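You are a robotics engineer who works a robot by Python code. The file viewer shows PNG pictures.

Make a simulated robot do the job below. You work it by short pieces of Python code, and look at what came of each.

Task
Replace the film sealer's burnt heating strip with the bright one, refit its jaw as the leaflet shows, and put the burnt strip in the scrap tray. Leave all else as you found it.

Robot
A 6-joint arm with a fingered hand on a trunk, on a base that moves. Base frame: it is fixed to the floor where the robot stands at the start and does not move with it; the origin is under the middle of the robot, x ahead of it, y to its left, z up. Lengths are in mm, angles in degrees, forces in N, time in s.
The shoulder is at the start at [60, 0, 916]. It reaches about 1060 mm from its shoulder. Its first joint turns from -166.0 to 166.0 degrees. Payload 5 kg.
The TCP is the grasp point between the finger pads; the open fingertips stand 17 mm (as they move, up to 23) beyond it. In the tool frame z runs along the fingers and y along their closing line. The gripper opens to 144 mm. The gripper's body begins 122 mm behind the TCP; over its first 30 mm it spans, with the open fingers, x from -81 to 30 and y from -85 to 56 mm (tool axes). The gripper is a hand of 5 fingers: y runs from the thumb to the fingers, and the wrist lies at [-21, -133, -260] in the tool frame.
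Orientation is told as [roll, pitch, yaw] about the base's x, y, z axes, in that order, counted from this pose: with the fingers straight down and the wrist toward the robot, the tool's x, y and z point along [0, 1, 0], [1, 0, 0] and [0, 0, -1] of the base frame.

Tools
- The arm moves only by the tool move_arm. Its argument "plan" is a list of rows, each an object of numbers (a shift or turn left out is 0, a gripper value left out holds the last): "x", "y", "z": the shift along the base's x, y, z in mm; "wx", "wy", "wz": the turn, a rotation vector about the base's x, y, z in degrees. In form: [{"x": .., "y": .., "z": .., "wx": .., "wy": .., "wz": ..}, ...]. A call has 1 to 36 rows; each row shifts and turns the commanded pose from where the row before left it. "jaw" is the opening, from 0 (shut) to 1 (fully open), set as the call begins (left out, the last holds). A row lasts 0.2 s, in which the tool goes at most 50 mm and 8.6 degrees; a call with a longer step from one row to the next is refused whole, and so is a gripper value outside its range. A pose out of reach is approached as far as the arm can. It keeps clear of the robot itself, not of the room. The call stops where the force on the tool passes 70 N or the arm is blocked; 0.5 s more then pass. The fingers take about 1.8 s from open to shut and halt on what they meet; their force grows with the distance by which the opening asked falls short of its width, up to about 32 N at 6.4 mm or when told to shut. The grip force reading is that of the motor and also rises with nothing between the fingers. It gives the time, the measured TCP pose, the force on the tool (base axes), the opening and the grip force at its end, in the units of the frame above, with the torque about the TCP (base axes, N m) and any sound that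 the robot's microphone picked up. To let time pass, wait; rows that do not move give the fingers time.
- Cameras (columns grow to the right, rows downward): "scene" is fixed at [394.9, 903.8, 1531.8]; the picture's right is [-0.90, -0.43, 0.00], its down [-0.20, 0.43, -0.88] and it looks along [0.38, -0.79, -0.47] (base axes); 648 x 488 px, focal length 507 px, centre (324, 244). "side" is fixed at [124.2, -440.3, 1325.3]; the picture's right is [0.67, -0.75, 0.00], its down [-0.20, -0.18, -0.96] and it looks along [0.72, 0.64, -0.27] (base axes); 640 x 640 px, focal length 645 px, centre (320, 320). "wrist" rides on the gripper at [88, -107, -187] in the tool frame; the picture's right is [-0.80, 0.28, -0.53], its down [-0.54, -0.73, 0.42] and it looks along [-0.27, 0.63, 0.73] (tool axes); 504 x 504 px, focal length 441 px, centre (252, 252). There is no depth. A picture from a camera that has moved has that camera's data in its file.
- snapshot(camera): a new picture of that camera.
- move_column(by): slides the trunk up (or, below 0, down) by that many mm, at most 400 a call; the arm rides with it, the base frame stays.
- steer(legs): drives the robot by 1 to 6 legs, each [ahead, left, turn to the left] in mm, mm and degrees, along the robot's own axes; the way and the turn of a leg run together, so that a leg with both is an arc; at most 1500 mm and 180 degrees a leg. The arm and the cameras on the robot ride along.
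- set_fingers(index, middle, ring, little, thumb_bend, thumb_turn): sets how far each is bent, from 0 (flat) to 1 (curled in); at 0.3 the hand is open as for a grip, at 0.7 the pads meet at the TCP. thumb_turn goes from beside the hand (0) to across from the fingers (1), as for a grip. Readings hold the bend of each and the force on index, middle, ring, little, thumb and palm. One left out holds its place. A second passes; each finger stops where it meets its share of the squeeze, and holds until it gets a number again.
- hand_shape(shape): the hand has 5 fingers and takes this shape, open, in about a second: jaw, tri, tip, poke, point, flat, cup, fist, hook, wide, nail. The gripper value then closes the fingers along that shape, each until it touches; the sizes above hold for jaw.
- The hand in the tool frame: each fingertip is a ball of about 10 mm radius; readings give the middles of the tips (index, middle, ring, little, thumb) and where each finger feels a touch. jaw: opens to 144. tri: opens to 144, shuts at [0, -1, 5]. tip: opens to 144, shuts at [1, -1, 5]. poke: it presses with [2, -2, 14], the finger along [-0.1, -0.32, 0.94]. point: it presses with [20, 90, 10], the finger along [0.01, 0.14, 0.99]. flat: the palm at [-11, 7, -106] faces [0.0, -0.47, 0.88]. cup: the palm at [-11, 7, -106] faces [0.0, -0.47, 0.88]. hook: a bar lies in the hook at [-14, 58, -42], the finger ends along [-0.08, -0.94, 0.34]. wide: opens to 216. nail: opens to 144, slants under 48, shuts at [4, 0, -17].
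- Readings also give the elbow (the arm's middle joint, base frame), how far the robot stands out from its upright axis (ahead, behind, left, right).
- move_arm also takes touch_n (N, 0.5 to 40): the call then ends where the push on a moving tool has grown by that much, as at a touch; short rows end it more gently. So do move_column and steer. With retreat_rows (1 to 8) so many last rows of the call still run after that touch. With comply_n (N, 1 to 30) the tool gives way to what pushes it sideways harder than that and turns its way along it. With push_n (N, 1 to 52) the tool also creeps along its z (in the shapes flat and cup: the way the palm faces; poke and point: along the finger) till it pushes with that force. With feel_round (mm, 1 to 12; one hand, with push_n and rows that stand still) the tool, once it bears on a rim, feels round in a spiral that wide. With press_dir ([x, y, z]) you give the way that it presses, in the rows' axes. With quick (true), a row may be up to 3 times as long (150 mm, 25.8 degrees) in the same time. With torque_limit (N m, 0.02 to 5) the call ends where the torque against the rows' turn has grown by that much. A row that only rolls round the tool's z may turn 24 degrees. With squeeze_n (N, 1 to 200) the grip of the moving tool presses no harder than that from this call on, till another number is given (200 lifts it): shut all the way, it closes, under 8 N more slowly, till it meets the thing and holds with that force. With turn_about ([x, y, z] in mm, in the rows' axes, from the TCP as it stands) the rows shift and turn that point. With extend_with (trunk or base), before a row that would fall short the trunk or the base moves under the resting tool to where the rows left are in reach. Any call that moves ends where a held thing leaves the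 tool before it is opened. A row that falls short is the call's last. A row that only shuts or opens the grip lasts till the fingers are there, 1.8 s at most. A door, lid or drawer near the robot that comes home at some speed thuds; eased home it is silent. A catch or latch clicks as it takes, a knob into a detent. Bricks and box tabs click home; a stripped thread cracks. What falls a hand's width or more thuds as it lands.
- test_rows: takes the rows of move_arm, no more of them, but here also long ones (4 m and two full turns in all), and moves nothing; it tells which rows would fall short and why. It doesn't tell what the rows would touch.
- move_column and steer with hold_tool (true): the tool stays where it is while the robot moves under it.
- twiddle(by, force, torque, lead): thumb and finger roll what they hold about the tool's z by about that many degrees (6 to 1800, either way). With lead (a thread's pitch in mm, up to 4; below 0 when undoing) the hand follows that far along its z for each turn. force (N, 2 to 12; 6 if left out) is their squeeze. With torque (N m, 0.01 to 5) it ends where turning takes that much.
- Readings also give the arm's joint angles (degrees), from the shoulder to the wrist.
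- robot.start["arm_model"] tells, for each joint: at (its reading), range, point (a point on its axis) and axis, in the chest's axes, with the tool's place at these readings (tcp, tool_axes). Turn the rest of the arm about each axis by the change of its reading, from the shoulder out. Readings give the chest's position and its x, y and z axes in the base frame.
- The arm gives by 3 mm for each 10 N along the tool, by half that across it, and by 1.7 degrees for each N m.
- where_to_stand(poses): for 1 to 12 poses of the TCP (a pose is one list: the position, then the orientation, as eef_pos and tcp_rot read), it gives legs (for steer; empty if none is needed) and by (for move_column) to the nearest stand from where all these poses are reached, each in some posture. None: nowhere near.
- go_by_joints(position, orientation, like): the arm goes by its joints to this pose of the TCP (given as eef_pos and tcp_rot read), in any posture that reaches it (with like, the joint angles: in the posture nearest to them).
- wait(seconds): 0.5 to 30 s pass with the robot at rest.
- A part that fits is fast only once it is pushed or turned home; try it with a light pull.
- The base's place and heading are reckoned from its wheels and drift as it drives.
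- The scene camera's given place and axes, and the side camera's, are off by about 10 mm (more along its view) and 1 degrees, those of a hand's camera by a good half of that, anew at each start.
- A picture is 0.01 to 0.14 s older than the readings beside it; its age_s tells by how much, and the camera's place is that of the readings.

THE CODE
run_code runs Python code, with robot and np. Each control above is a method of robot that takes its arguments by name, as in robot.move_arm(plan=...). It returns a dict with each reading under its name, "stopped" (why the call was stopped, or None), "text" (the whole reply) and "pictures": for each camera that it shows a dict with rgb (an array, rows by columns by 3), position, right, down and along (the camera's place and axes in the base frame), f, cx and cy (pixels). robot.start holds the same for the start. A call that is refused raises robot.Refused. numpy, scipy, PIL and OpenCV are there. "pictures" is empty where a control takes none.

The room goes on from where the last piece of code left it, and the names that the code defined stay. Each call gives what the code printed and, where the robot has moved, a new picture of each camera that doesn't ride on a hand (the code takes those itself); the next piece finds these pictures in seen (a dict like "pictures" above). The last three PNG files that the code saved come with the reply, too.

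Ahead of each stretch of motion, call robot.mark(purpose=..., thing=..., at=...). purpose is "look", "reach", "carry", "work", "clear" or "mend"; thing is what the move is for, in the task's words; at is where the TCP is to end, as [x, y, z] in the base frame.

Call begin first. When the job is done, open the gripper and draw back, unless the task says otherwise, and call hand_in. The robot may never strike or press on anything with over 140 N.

Request:
begin()

```text
The code runs in /workdir/runs/start0.
t: 0.0
eef_pos: [538.0, -14.2, 1000.2]
tcp_rot: [0.0, 0.0, -0.1]
wrist_force: [0.6, -0.4, -1.1]
moment: [0.01, -0.01, -0.02]
opening: 143.9
finger_force: 0.0
shape: jaw
bend: [0.3, 0.3, 0.3, 0.3, 0.3, 0.97]
finger forces: [0.1, 0.0, 0.0, 0.0, 0.0, 0.1]
fingertips: [[9.1, 81.4, 5.7], [-16.1, 82.2, 6.0], [-39.1, 83.0, 0.2], [-60.6, 80.5, -26.5], [0.0, -83.1, 2.0]]
joint angles: [5.8, -17.0, 0.0, 113.0, -9.9, 55.0, -22.4]
elbow: [-5.4, 8.0, 1266.7]
trunk travel left (down, up): [-325.0, 265.0]
robot x, y, heading: [1.4, -0.8, 0.2]
stands out: [646.0, 319.0, 319.0, 319.0]
chest position: [1.2, -0.3, 915.8]
chest axes: [[1.0, 0.0, -0.0004], [0.0, 1.0, -0.0004], [0.0004, 0.0004, 1.0]]
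at 0 s; pictures: scene, side
```

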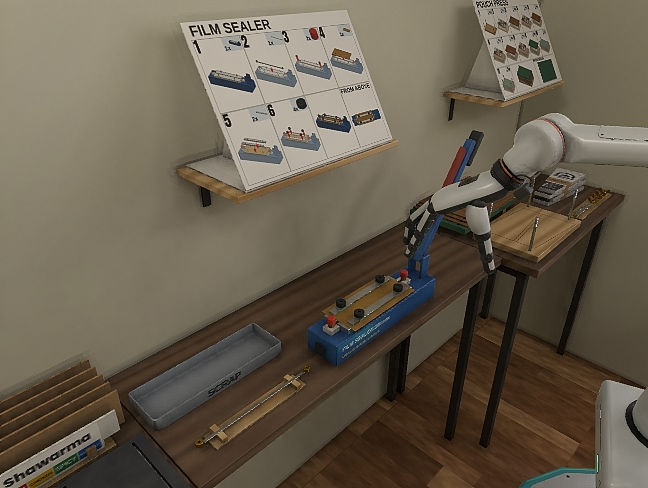

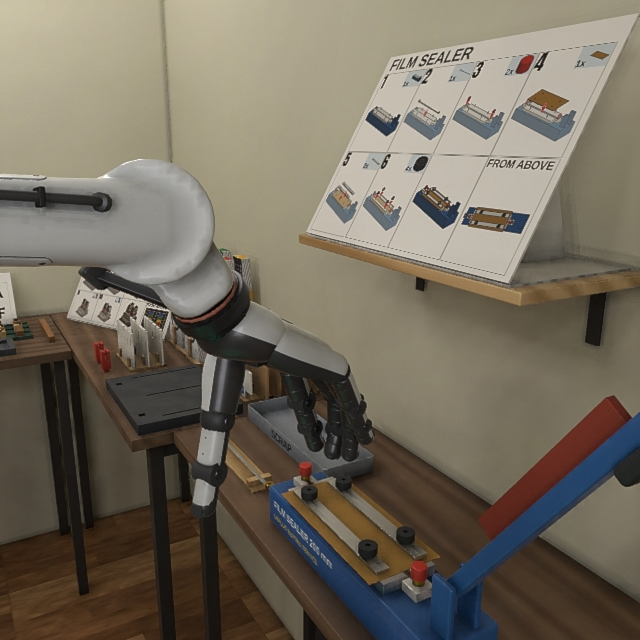

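```python
from PIL import Image
import json
print(robot.start.keys())
print({k:v for k,v in robot.start.items() if k not in ('pictures','text')})
P=robot.start['pictures']
for k,v in P.items(): print(k,{a:b for a,b in v.items() if a!='rgb'})
def save(p,name,box=None,s=1):
    im=Image.fromarray(np.asarray(p['rgb'] if isinstance(p,dict) else p).astype(np.uint8))
    if box: im=im.crop(box)
    if s!=1: im=im.resize((int(im.width*s),int(im.height*s)),Image.LANCZOS)
    im.save(name)
r=robot.snapshot(camera='wrist')
print(r.keys())
W0=r['pictures']['wrist']
print({a:b for a,b in W0.items() if a!='rgb'})
save(W0,'w.png',s=2)
save(P['side'],'a.png',(300,10,640,300),4)
save(P['scene'],'b.png',(170,0,410,200),5)
```

```text
dict_keys(['stopped', 'text', 't', 'eef_pos', 'tcp_rot', 'wrist_force', 'moment', 'opening', 'finger_force', 'shape', 'bend', 'finger forces', 'fingertips', 'joint angles', 'elbow', 'trunk travel left (down, up)', 'robot x, y, heading', 'stands out', 'chest position', 'chest axes', 'pictures', 'arm_model'])
{'stopped': None, 't': 0.0, 'eef_pos': [538.0, -14.2, 1000.2], 'tcp_rot': [0.0, 0.0, -0.1], 'wrist_force': [0.6, -0.4, -1.1], 'moment': [0.01, -0.01, -0.02], 'opening': 143.9, 'finger_force': 0.0, 'shape': 'jaw', 'bend': [0.3, 0.3, 0.3, 0.3, 0.3, 0.97], 'finger forces': [0.1, 0.0, 0.0, 0.0, 0.0, 0.1], 'fingertips': [[9.1, 81.4, 5.7], [-16.1, 82.2, 6.0], [-39.1, 83.0, 0.2], [-60.6, 80.5, -26.5], [0.0, -83.1, 2.0]], 'joint angles': [5.8, -17.0, 0.0, 113.0, -9.9, 55.0, -22.4], 'elbow': [-5.4, 8.0, 1266.7], 'trunk travel left (down, up)': [-325.0, 265.0], 'robot x, y, heading': [1.4, -0.8, 0.2], 'stands out': [646.0, 319.0, 319.0, 319.0], 'chest position': [1.2, -0.3, 915.8], 'chest axes': [[1.0, 0.0, -0.0004], [0.0, 1.0, -0.0004], [0.0004, 0.0004, 1.0]], 'arm_model':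 {'at': [5.76, -16.95, 0.0, 113.02, -9.88, 55.03, -22.42], 'range': [[-164.0, 164.0], [-84.0, 118.0], [0.0, 0.0], [2.0, 147.0], [-164.0, 164.0], [-164.0, 164.0], [-172.0, 172.0]], 'point': [[59.7, -0.3, -171.4], [59.6, -0.3, 0.3], [28.8, 2.7, 101.8], [-5.9, 6.1, 350.0], [128.2, -7.4, 375.1], [404.2, -35.2, 345.7], [446.3, -35.2, 289.8]], 'axis': [[0.0004, 0.0004, -1.0], [0.1004, 0.9949, 0.0004], [0.0, 0.0, 0.0], [0.1004, 0.9949, 0.0004], [0.9894, -0.0998, -0.1054], [0.565, 0.8005, -0.2001], [0.6022, 0.0003, -0.7984]], 'slides': [False, False, False, False, False, False, False], 'tcp': [537.6, -13.8, 85.6], 'tool_axes': [[0.0001, 1.0, 0.0004], [1.0, -0.0001, 0.0004], [0.0004, 0.0004, -1.0]]}}
scene {'position': array([ 394.9,  903.8, 1531.8]), 'right': array([-0.9012, -0.4335,  0.    ]), 'down': array([-0.2045,  0.4252, -0.8817]), 'along': array([ 0.3822, -0.7945, -0.4718]), 'f': 506.6, 'cx': 324.0, 'cy': 244.0, 'age_s': 0.038}
wrist {'position': array([ 432.5,   76.5, 1187.5]), 'right': array([ 0.2836, -0.7964,  0.5342]), 'down': array([-0.7269, -0.5419, -0.422 ]), 'along': array([ 0.6255, -0.2685, -0.7326]), 'f': 441.1, 'cx': 252.0, 'cy': 252.0, 'age_s': 0.027}
side {'position': array([ 124.2, -440.3, 1325.3]), 'right': array([ 0.665 , -0.7469,  0.    ]), 'down': array([-0.1986, -0.1768, -0.964 ]), 'along': array([ 0.72  ,  0.641 , -0.2659]), 'f': 644.7, 'cx': 320.0, 'cy': 320.0, 'age_s': 0.024}
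dict_keys(['stopped', 'text', 'taken', 'pictures'])
{'position': array([ 432.5,   76.5, 1187.5]), 'right': array([ 0.2836, -0.7964,  0.5342]), 'down': array([-0.7269, -0.5419, -0.422 ]), 'along': array([ 0.6255, -0.2685, -0.7326]), 'f': 441.1, 'cx': 252.0, 'cy': 252.0, 'age_s': 0.027}
at 0 s; pictures: w.png, a.png, b.png
```

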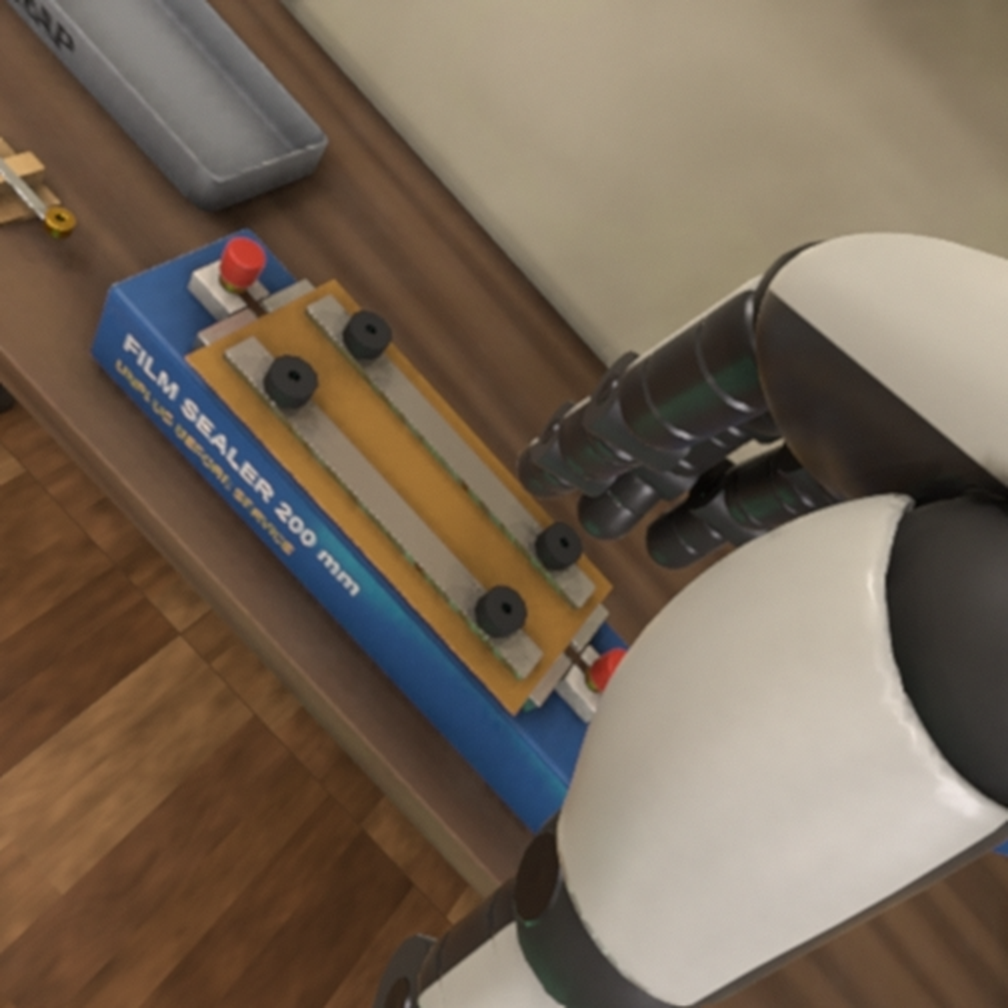

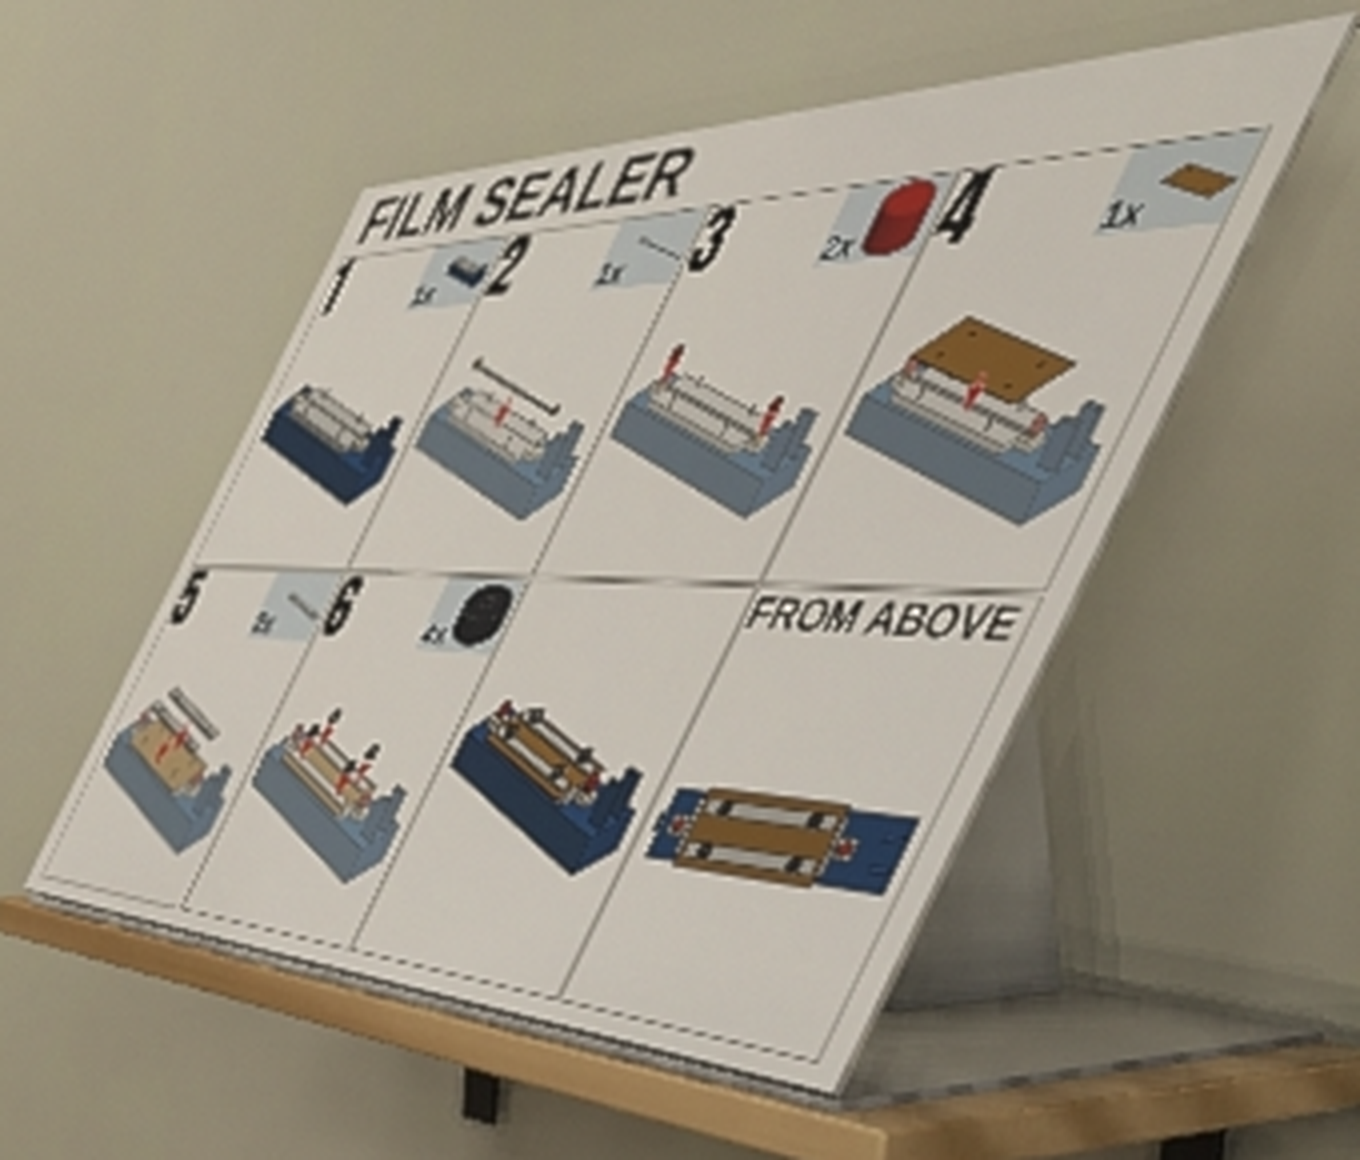

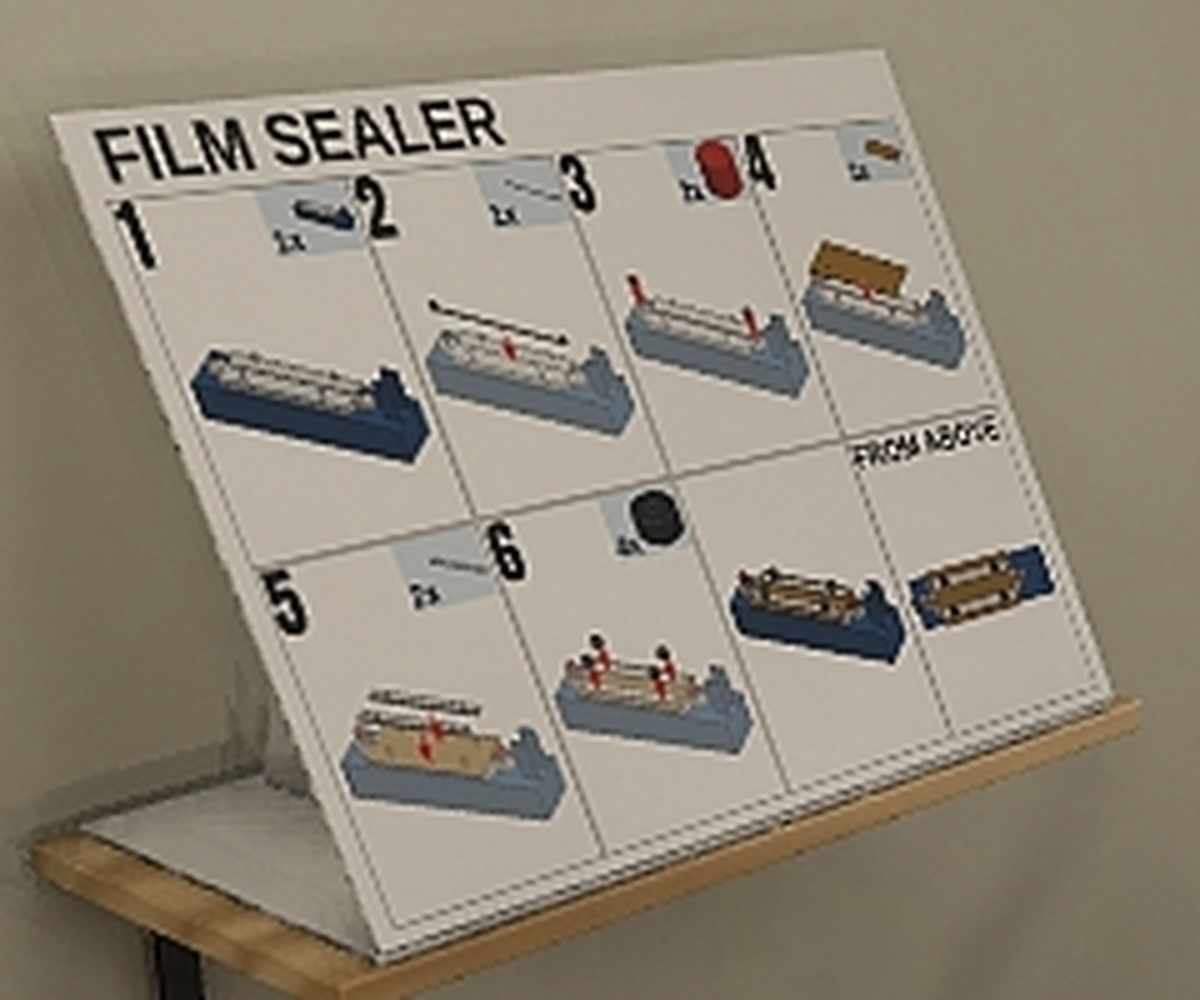

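```python
save(P['side'],'a.png',(200,420,520,640),4)
save(P['scene'],'b.png',(290,230,450,380),7)
save(P['scene'],'c.png',(110,310,330,488),6)
```

```text
at 0 s; pictures: a.png, b.png, c.png
```

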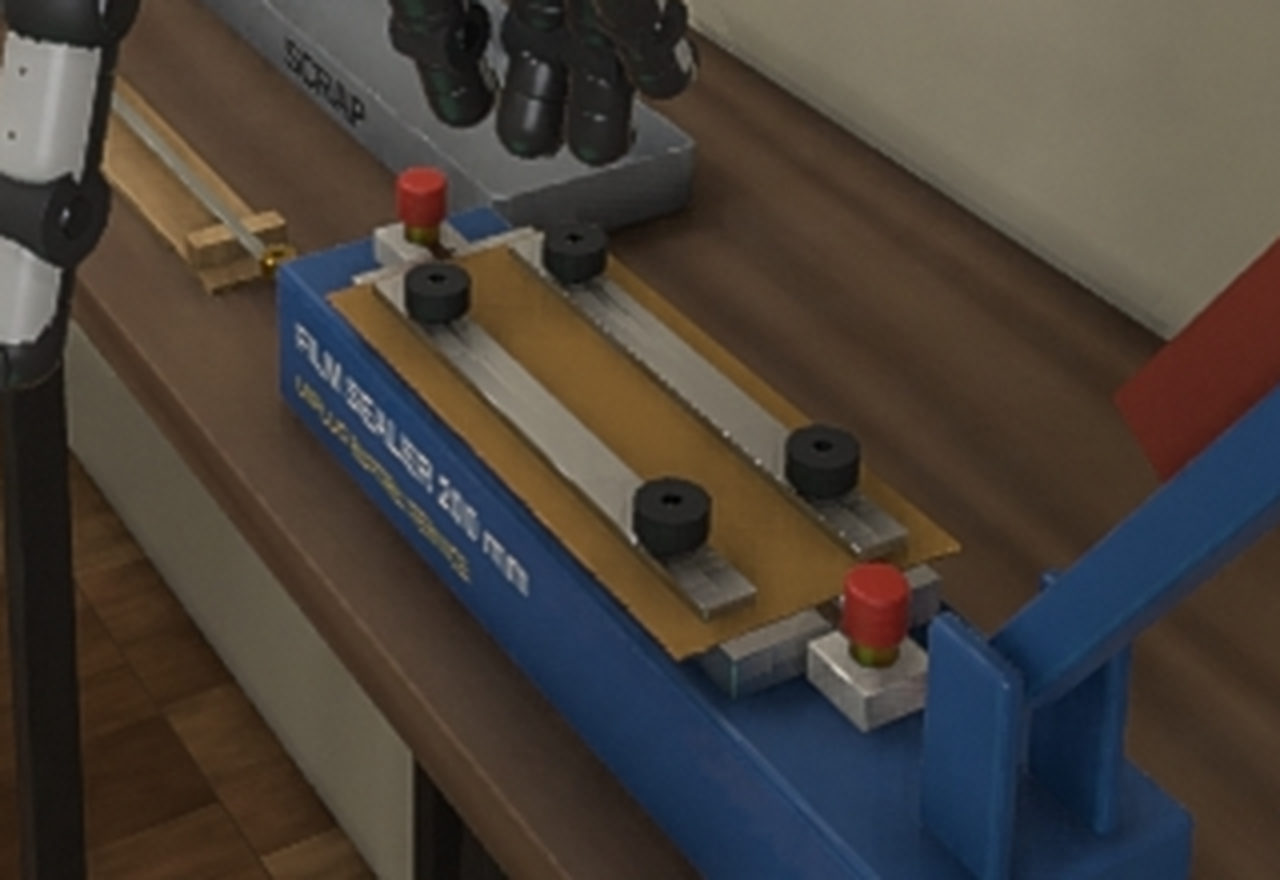

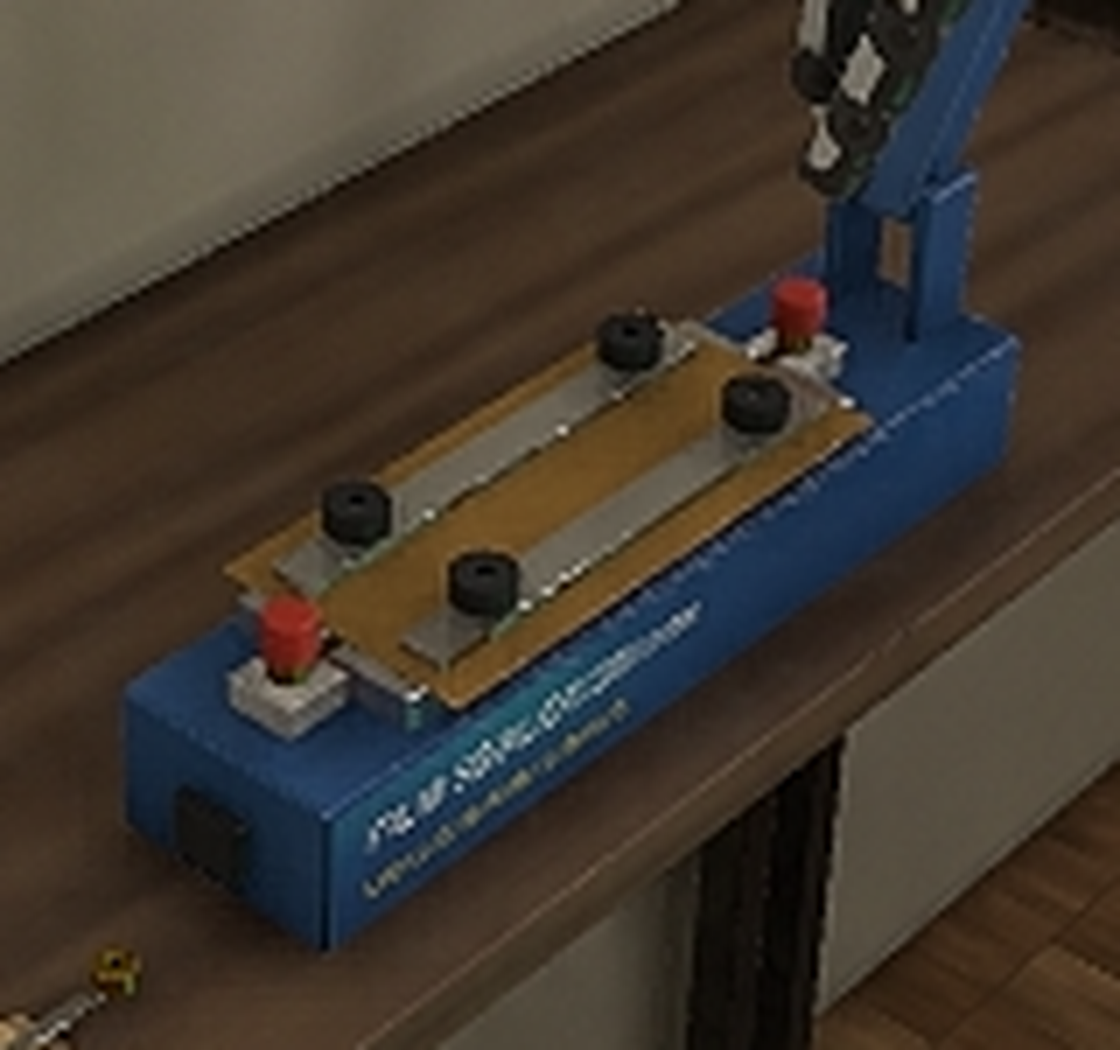

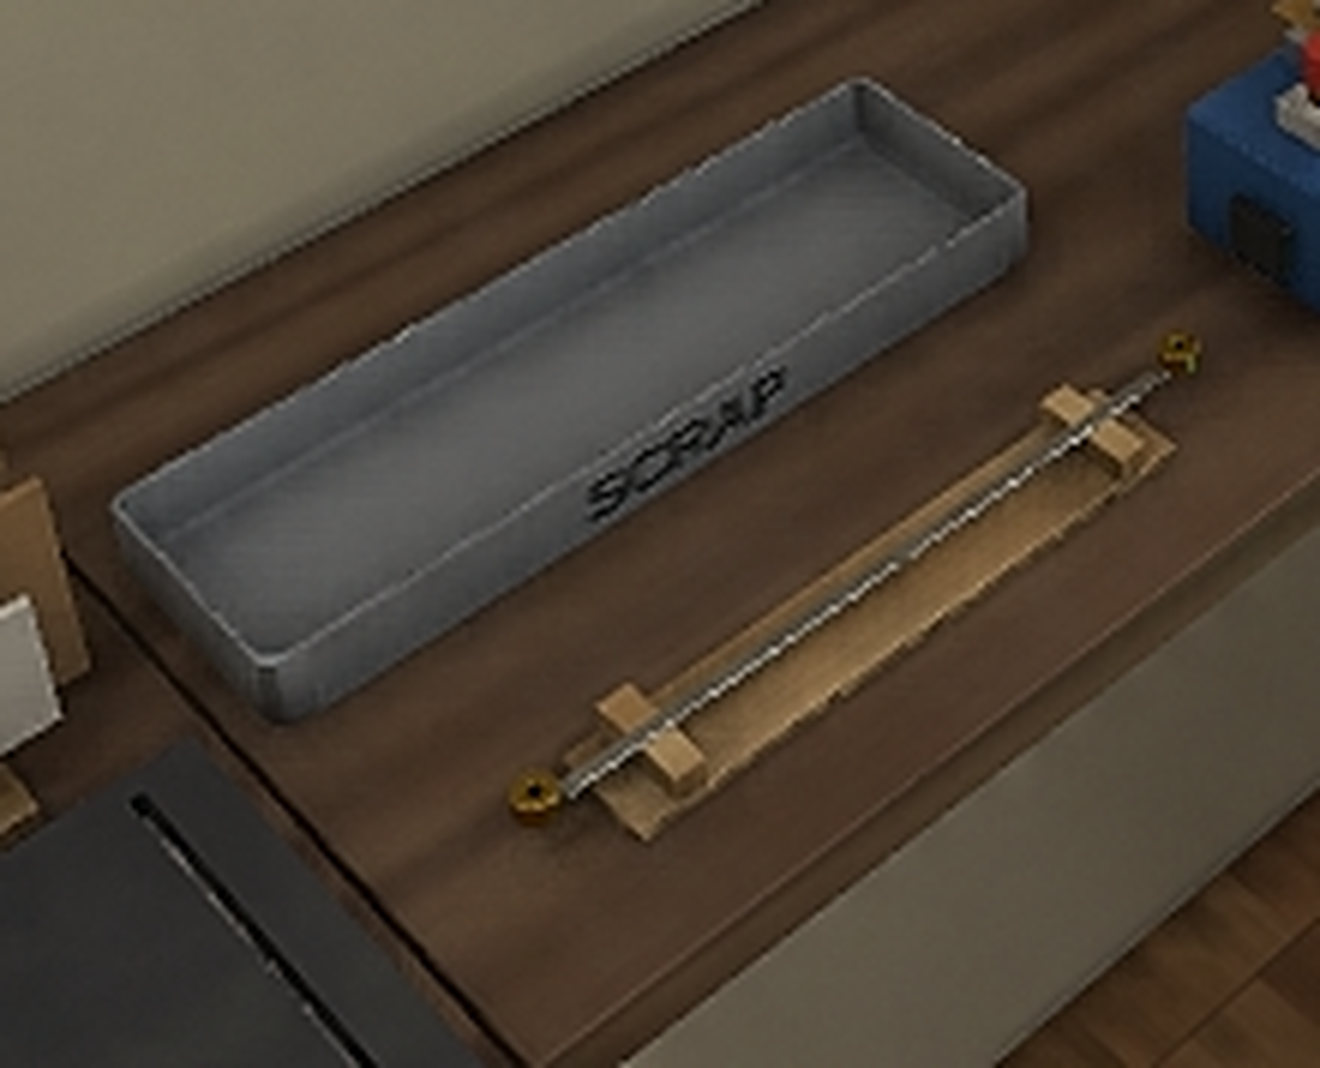

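```python
from scipy.optimize import least_squares
from scipy.spatial.transform import Rotation as Rot
np.set_printoptions(precision=2,suppress=True,linewidth=160)
def ray(c,u,v):
    d=c['along']+c['right']*(u-c['cx'])/c['f']+c['down']*(v-c['cy'])/c['f']
    return np.array(c['position'],float),d/np.linalg.norm(d)
def proj(c,p):
    d=np.asarray(p,float)-c['position']; z=d@c['along']
    return np.stack([c['cx']+c['f']*(d@c['right'])/z,c['cy']+c['f']*(d@c['down'])/z],-1)
def tri(obs):
    A=np.zeros((3,3));b=np.zeros(3)
    for c,uv in obs:
        o,d=ray(c,*uv);M=np.eye(3)-np.outer(d,d);A+=M;b+=M@o
    p=np.linalg.solve(A,b)
    return p,[proj(c,p)-uv for c,uv in obs]
def onz(c,u,v,z):
    o,d=ray(c,u,v);return o+d*(z-o[2])/d[2]
S0=P['side'];C0=P['scene']
w={'N1':(294,376),'N2':(368,329),'N3':(507,607),'N4':(565,541),'RL':(243,254),'E1':(60,217)}
s={'N1':(436,278),'N2':(575,237),'N3':(672,499),'N4':(822,446),'RL':(421,180),'RR':(876,582),'E1':(275,255)}
c={'N1':(484,571),'N2':(356,500),'N3':(756,393),'N4':(630,332),'RL':(290,612),'RR':(800,292),'E1':(116,965)}
w={k:np.array(v)/2 for k,v in w.items()}
s={k:np.array(v)/4+[200,420] for k,v in s.items()}
c={k:np.array(v)/7+[290,230] for k,v in c.items()}
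for k in s:
    obs=[(S0,s[k]),(C0,c[k])]
    print(k,'sc',*tri(obs))
    if k in w:
        print('   all',*tri(obs+[(W0,w[k])]))
```

```text
N1 sc [699.76  79.45 887.32] [array([ 6.93, -8.32]), array([3.77, 5.61])]
   all [695.97  77.48 884.37] [array([ 6.13, -4.77]), array([5.72, 6.71]), array([ 4.6 , -9.17])]
N2 sc [750.78  62.3  887.52] [array([ 6.16, -8.01]), array([3.28, 5.4 ])]
   all [747.22  60.88 883.99] [array([ 5.3 , -4.41]), array([5.  , 6.79]), array([ 5.04, -8.58])]
N3 sc [656.95 -53.04 885.93] [array([  8.  , -10.08]), array([3.67, 5.26])]
   all [652.94 -54.6  884.08] [array([ 6.96, -6.63]), array([5.5 , 6.02]), array([ 3.89, -8.16])]
N4 sc [707.75 -69.96 885.95] [array([ 7.29, -9.89]), array([3.28, 5.24])]
   all [704.17 -71.79 883.82] [array([ 6.83, -6.47]), array([4.93, 5.97]), array([ 3.1 , -7.24])]
RL sc [743.06 126.9  889.55] [array([ 6.31, -7.79]), array([3.65, 5.8 ])]
   all [739.28 125.4  885.72] [array([ 5.32, -4.1 ]), array([5.58, 7.37]), array([ 5.68, -9.75])]
RR sc [ 663.17 -118.57  886.93] [array([  8.13, -10.9 ]), array([3.42, 5.12])]
E1 sc [755.57 216.15 820.11] [array([ 6.27, -6.96]), array([4.05, 5.95])]
   all [752.46 213.41 816.53] [array([ 6.12, -3.57]), array([6.06, 6.91]), array([ 2.57, -8.78])]
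at 0 s; pictures: none, as the robot has not moved
```

```python
import cv2,time
def snap(cam,n=1):
    ps=[robot.snapshot(camera=cam)['pictures'][cam] for i in range(n)]
    p=dict(ps[-1]); p['rgb']=np.mean([q['rgb'].astype(float) for q in ps],0)
    return p
S0a=snap('side',6);C0a=snap('scene',6);W0a=snap('wrist',4)
print(np.std(S0a['rgb']-S0['rgb']),np.std(C0a['rgb']-C0['rgb']),np.std(W0a['rgb']-W0['rgb']))
src=np.array([[363,188],[1357,12],[838,1095],[22,885]])/4+[300,10]-0.5
dst=np.array([[0,0],[1800,0],[1800,1200],[0,1200]])
H=cv2.getPerspectiveTransform(src.astype(np.float32),dst.astype(np.float32))
im=cv2.warpPerspective(S0a['rgb'].astype(np.float32),H,(1800,1200),flags=cv2.INTER_CUBIC)
save(np.clip(im*1.15,0,255),'a.png')
src=np.array([[50,115],[883,50],[1112,697],[380,958]])/5+[170,0]-0.5
H=cv2.getPerspectiveTransform(src.astype(np.float32),dst.astype(np.float32))
im=cv2.warpPerspective(C0a['rgb'].astype(np.float32),H,(1800,1200),flags=cv2.INTER_CUBIC)
save(np.clip(im*1.15,0,255),'b.png')
save(np.clip(W0a['rgb']*1.2,0,255),'c.png',(70,100,330,380),5)
```

```text
0.851654005436327 0.8649979701121905 1.0765481735916658
at 0 s; pictures: a.png, b.png, c.png
```

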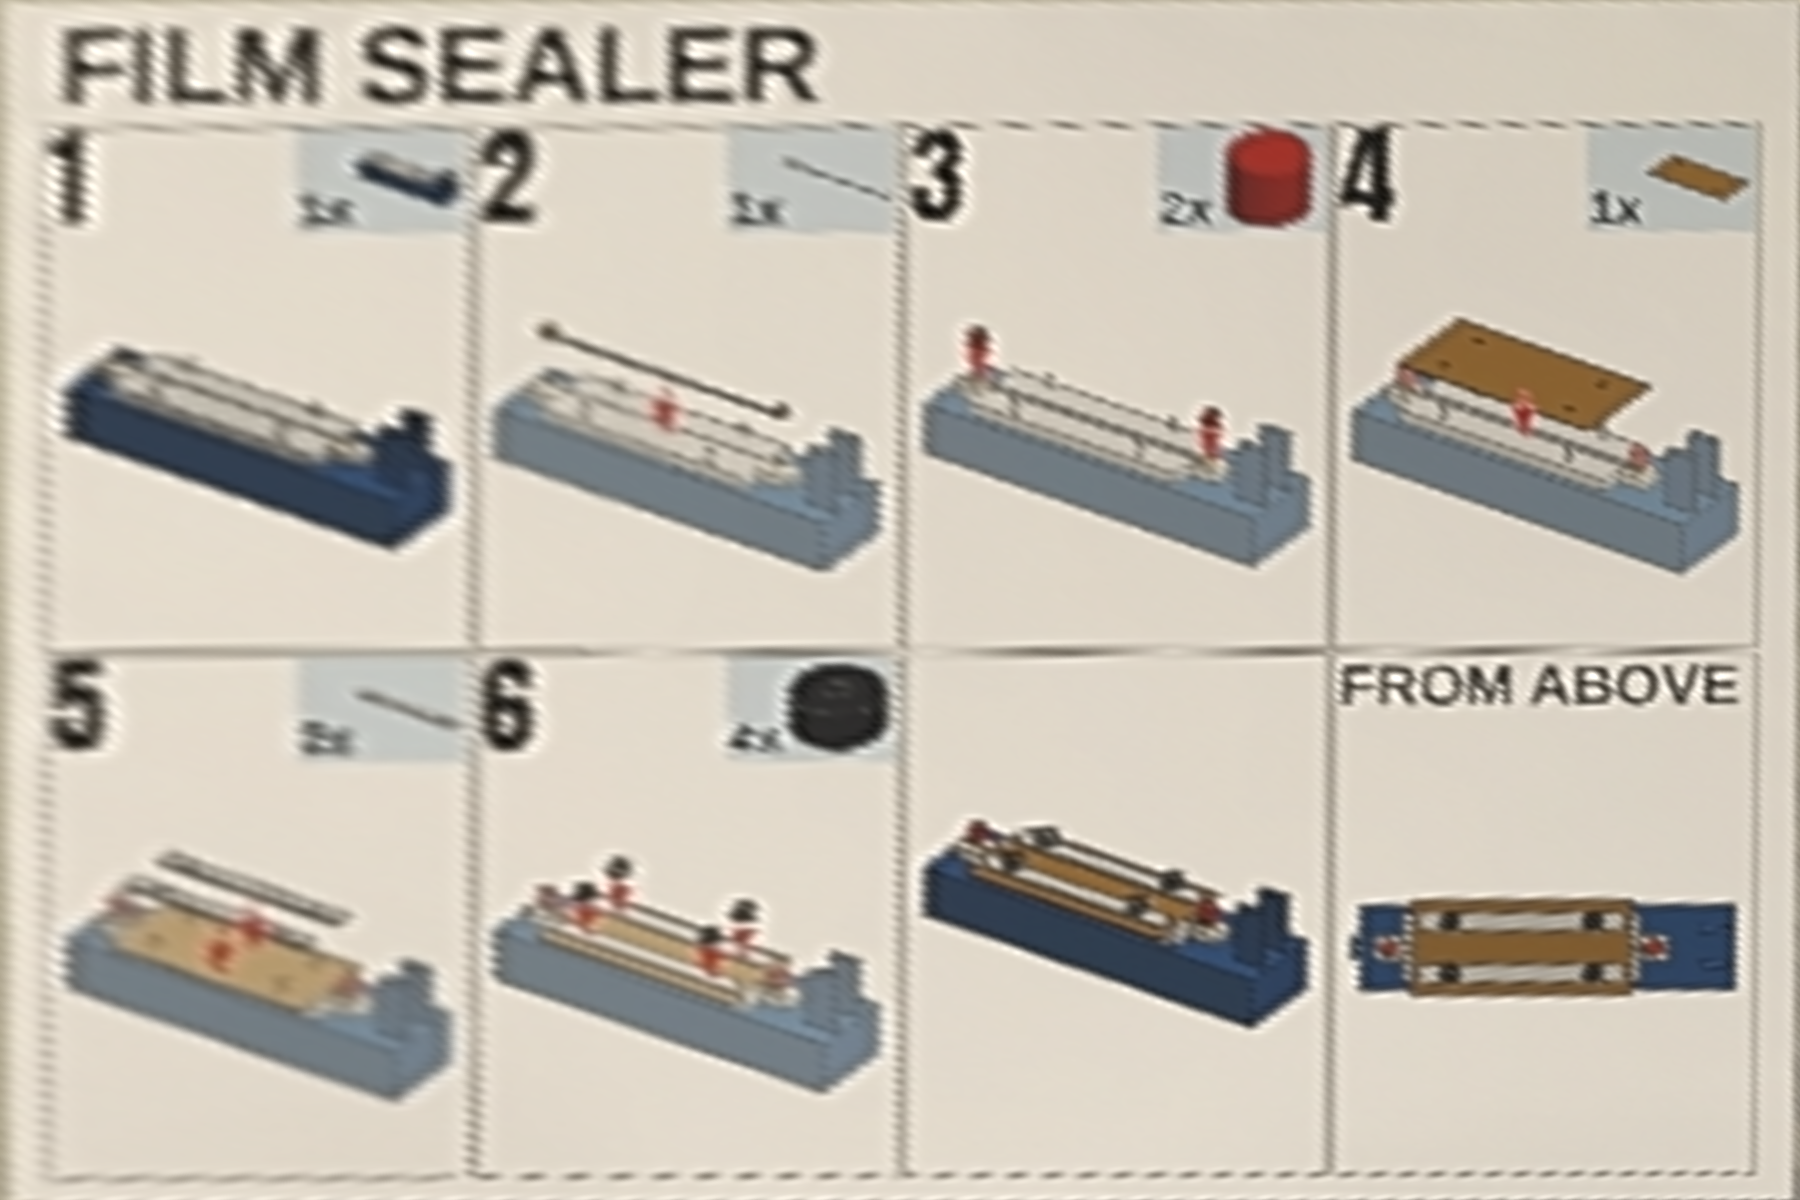

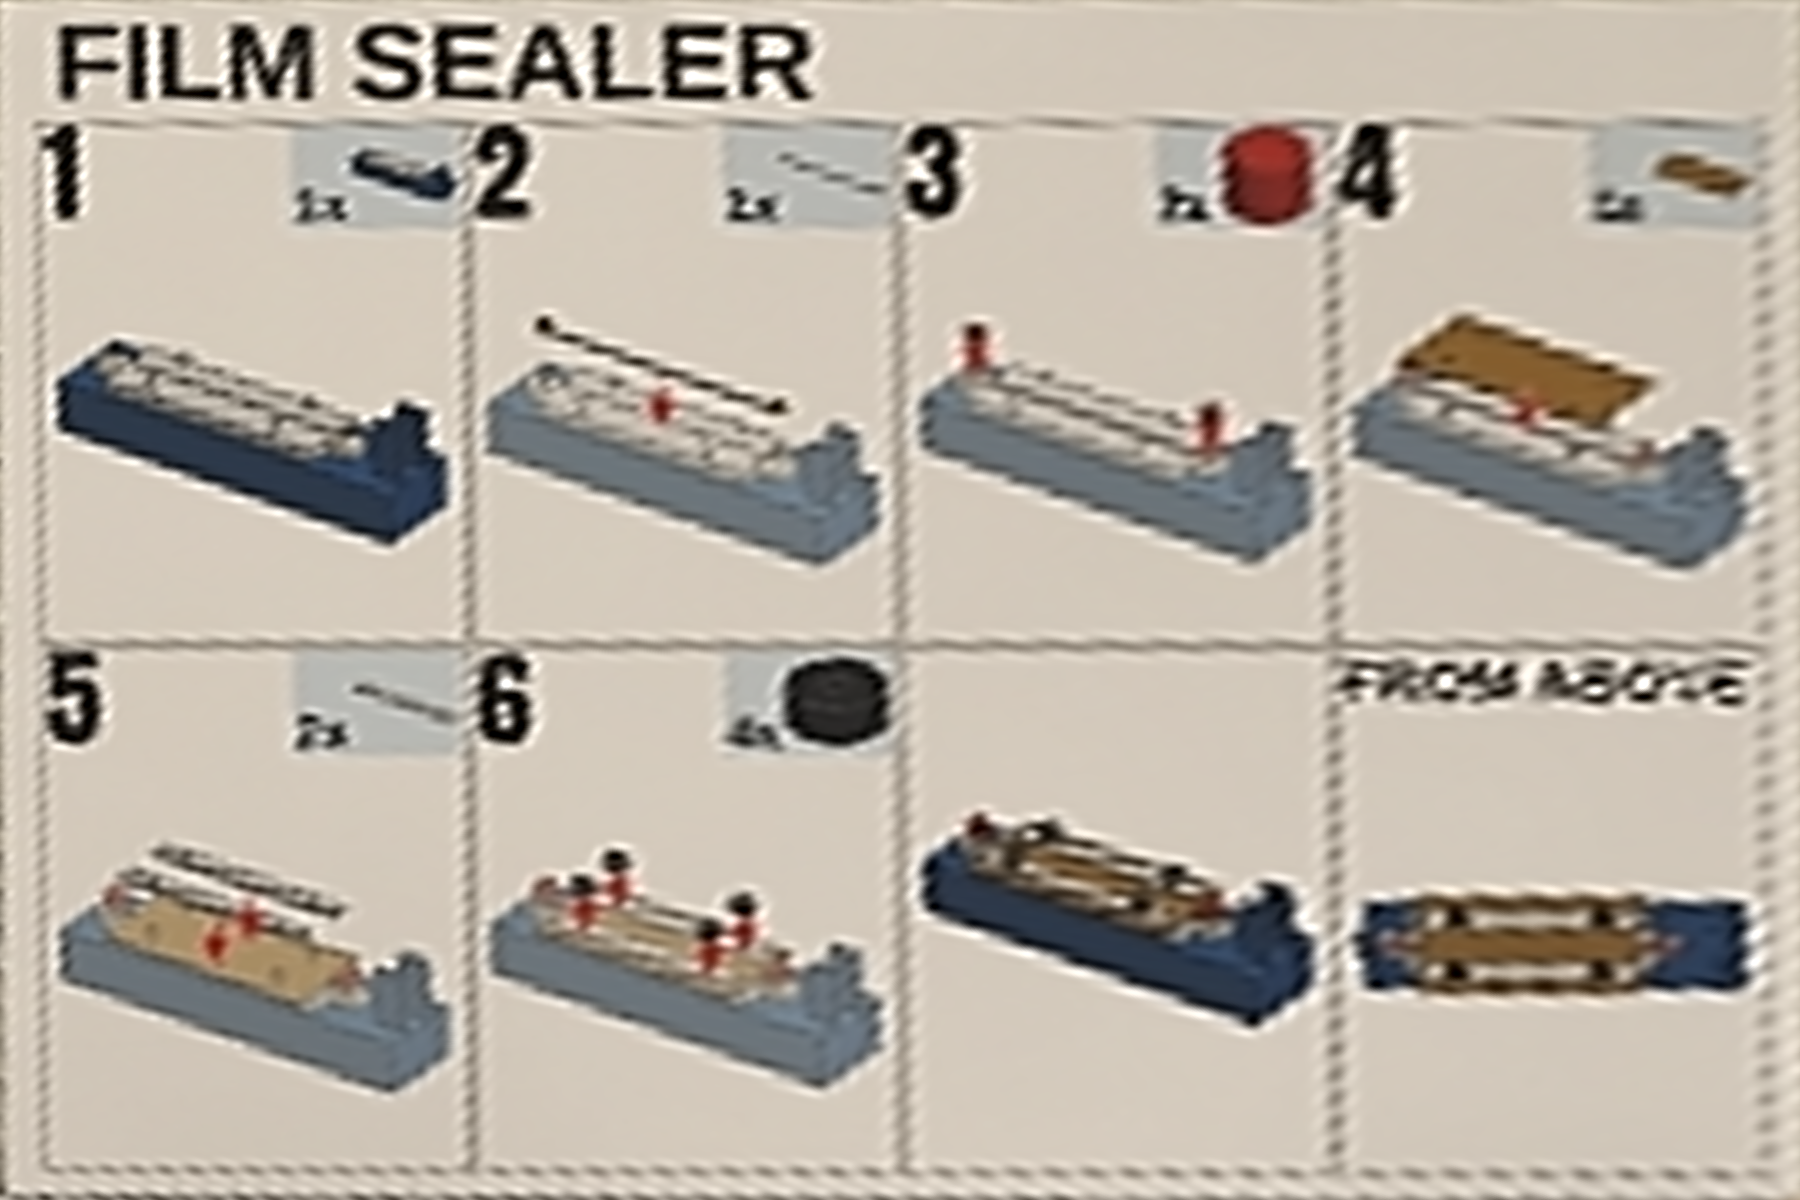

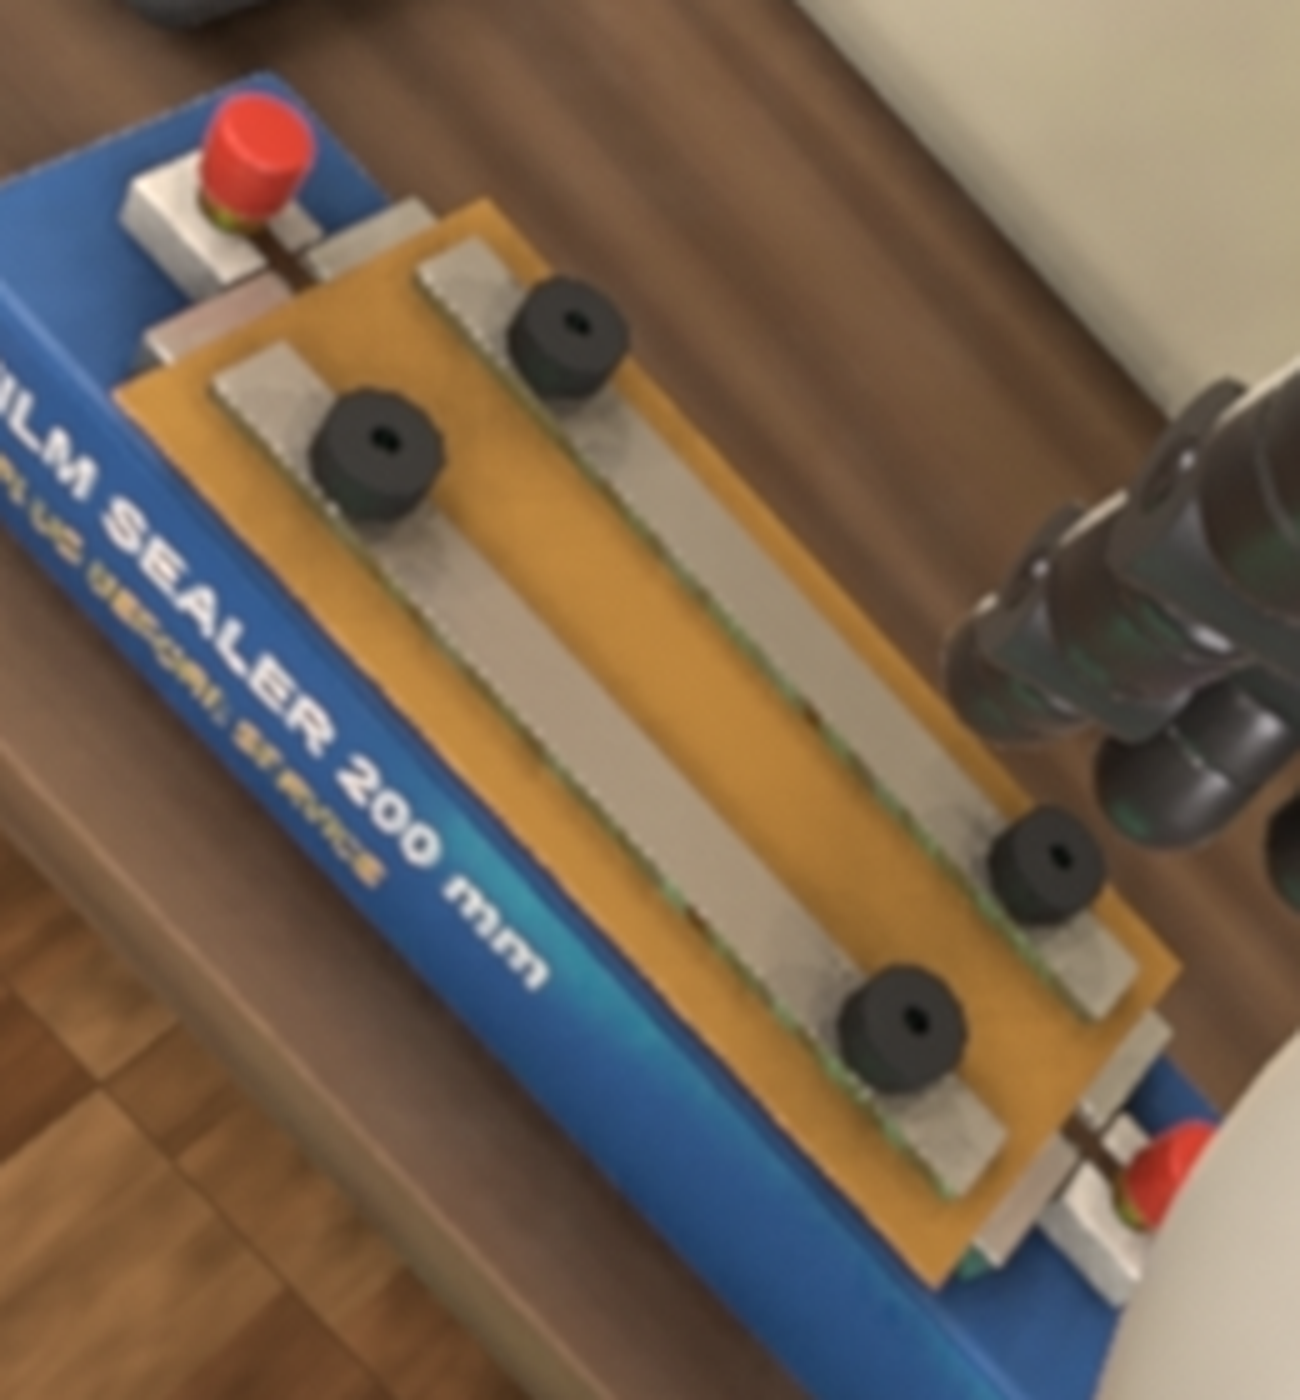

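```python
from PIL import ImageDraw
R0=np.array([[0,1,0],[1,0,0],[0,0,-1]],float).T
def toolR(rpy): return Rot.from_euler('xyz',rpy,degrees=True).as_matrix()@R0
def crop(p,name,box,s,gain=1.2,pts=None,gam=1.0,grid=0):
    a=np.clip(255*(np.clip(np.asarray(p['rgb'],float)*gain,0,255)/255)**gam,0,255).astype(np.uint8)
    box=[int(round(b)) for b in box]
    im=Image.fromarray(a).crop(box); im=im.resize((int(im.width*s),int(im.height*s)),Image.BICUBIC)
    d=ImageDraw.Draw(im)
    if pts is not None:
        for q in pts:
            x,y=(q[0]-box[0])*s,(q[1]-box[1])*s
            d.line([x-4,y,x+4,y],fill=(0,255,0));d.line([x,y-4,x,y+4],fill=(0,255,0))
            if len(q)>2: d.ellipse([x-q[2]*s,y-q[2]*s,x+q[2]*s,y+q[2]*s],outline=(0,255,0))
    if name: im.save(name)
    return im
st=robot.start
tips=np.array(st['eef_pos'])+np.array(st['fingertips'])@toolR(st['tcp_rot']).T
def circ(c,pts,r):
    return [list(proj(c,p))+[c['f']*r/((p-c['position'])@c['along'])] for p in pts]
print(circ(S0,tips,10));print(circ(C0,tips,10))
crop(S0a,'a.png',(170,380,390,530),6,pts=circ(S0,tips,10),gam=0.7)
crop(C0a,'b.png',(390,190,510,290),10,pts=circ(C0,tips,10),gam=0.7)
crop(W0a,'c.png',(240,160,400,300),7,pts=circ(W0,tips,10),gam=0.7)
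print(circ(W0,tips,10))
```

```text
[[np.float64(323.8979655416287), np.float64(448.0003581807546), np.float64(8.912239647395161)], [np.float64(341.5848356319677), np.float64(454.9933160583196), np.float64(9.107768910686104)], [np.float64(358.5490713700178), np.float64(456.50243082668055), np.float64(9.314882570845004)], [np.float64(373.69378323596914), np.float64(440.4892139970858), np.float64(9.630825828860228)], [np.float64(213.91885301773448), np.float64(507.8027844863194), np.float64(10.775475744483861)]]
[[np.float64(415.50229526777974), np.float64(263.70925009221617), np.float64(4.772302940484661)], [np.float64(418.5687112084304), np.float64(258.37099351649465), np.float64(4.682092020856206)], [np.float64(421.4904531867519), np.float64(251.21910356032953), np.float64(4.614585025438594)], [np.float64(426.5178516296395), np.float64(236.40179427600768), np.float64(4.599872465979077)], [np.float64(497.49804133730913), np.float64(278.28055083165316), np.float64(5.046217331116551)]]
[[np.float64(275.6215820204209), np.float64(236.06084762816474), np.float64(15.739217465112475)], [np.float64(305.8623893575171), np.float64(256.7628376482227), np.float64(15.331165550643368)], [np.float64(338.30642398533496), np.float64(271.1134418911062), np.float64(15.204228278276902)], [np.float64(392.3658744282475), np.float64(275.7563599437255), np.float64(16.055144654807854)], [np.float64(195.5477135339401), np.float64(532.7827435868609), np.float64(24.91999348929104)]]
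at 0 s; pictures: a.png, b.png, c.png
```

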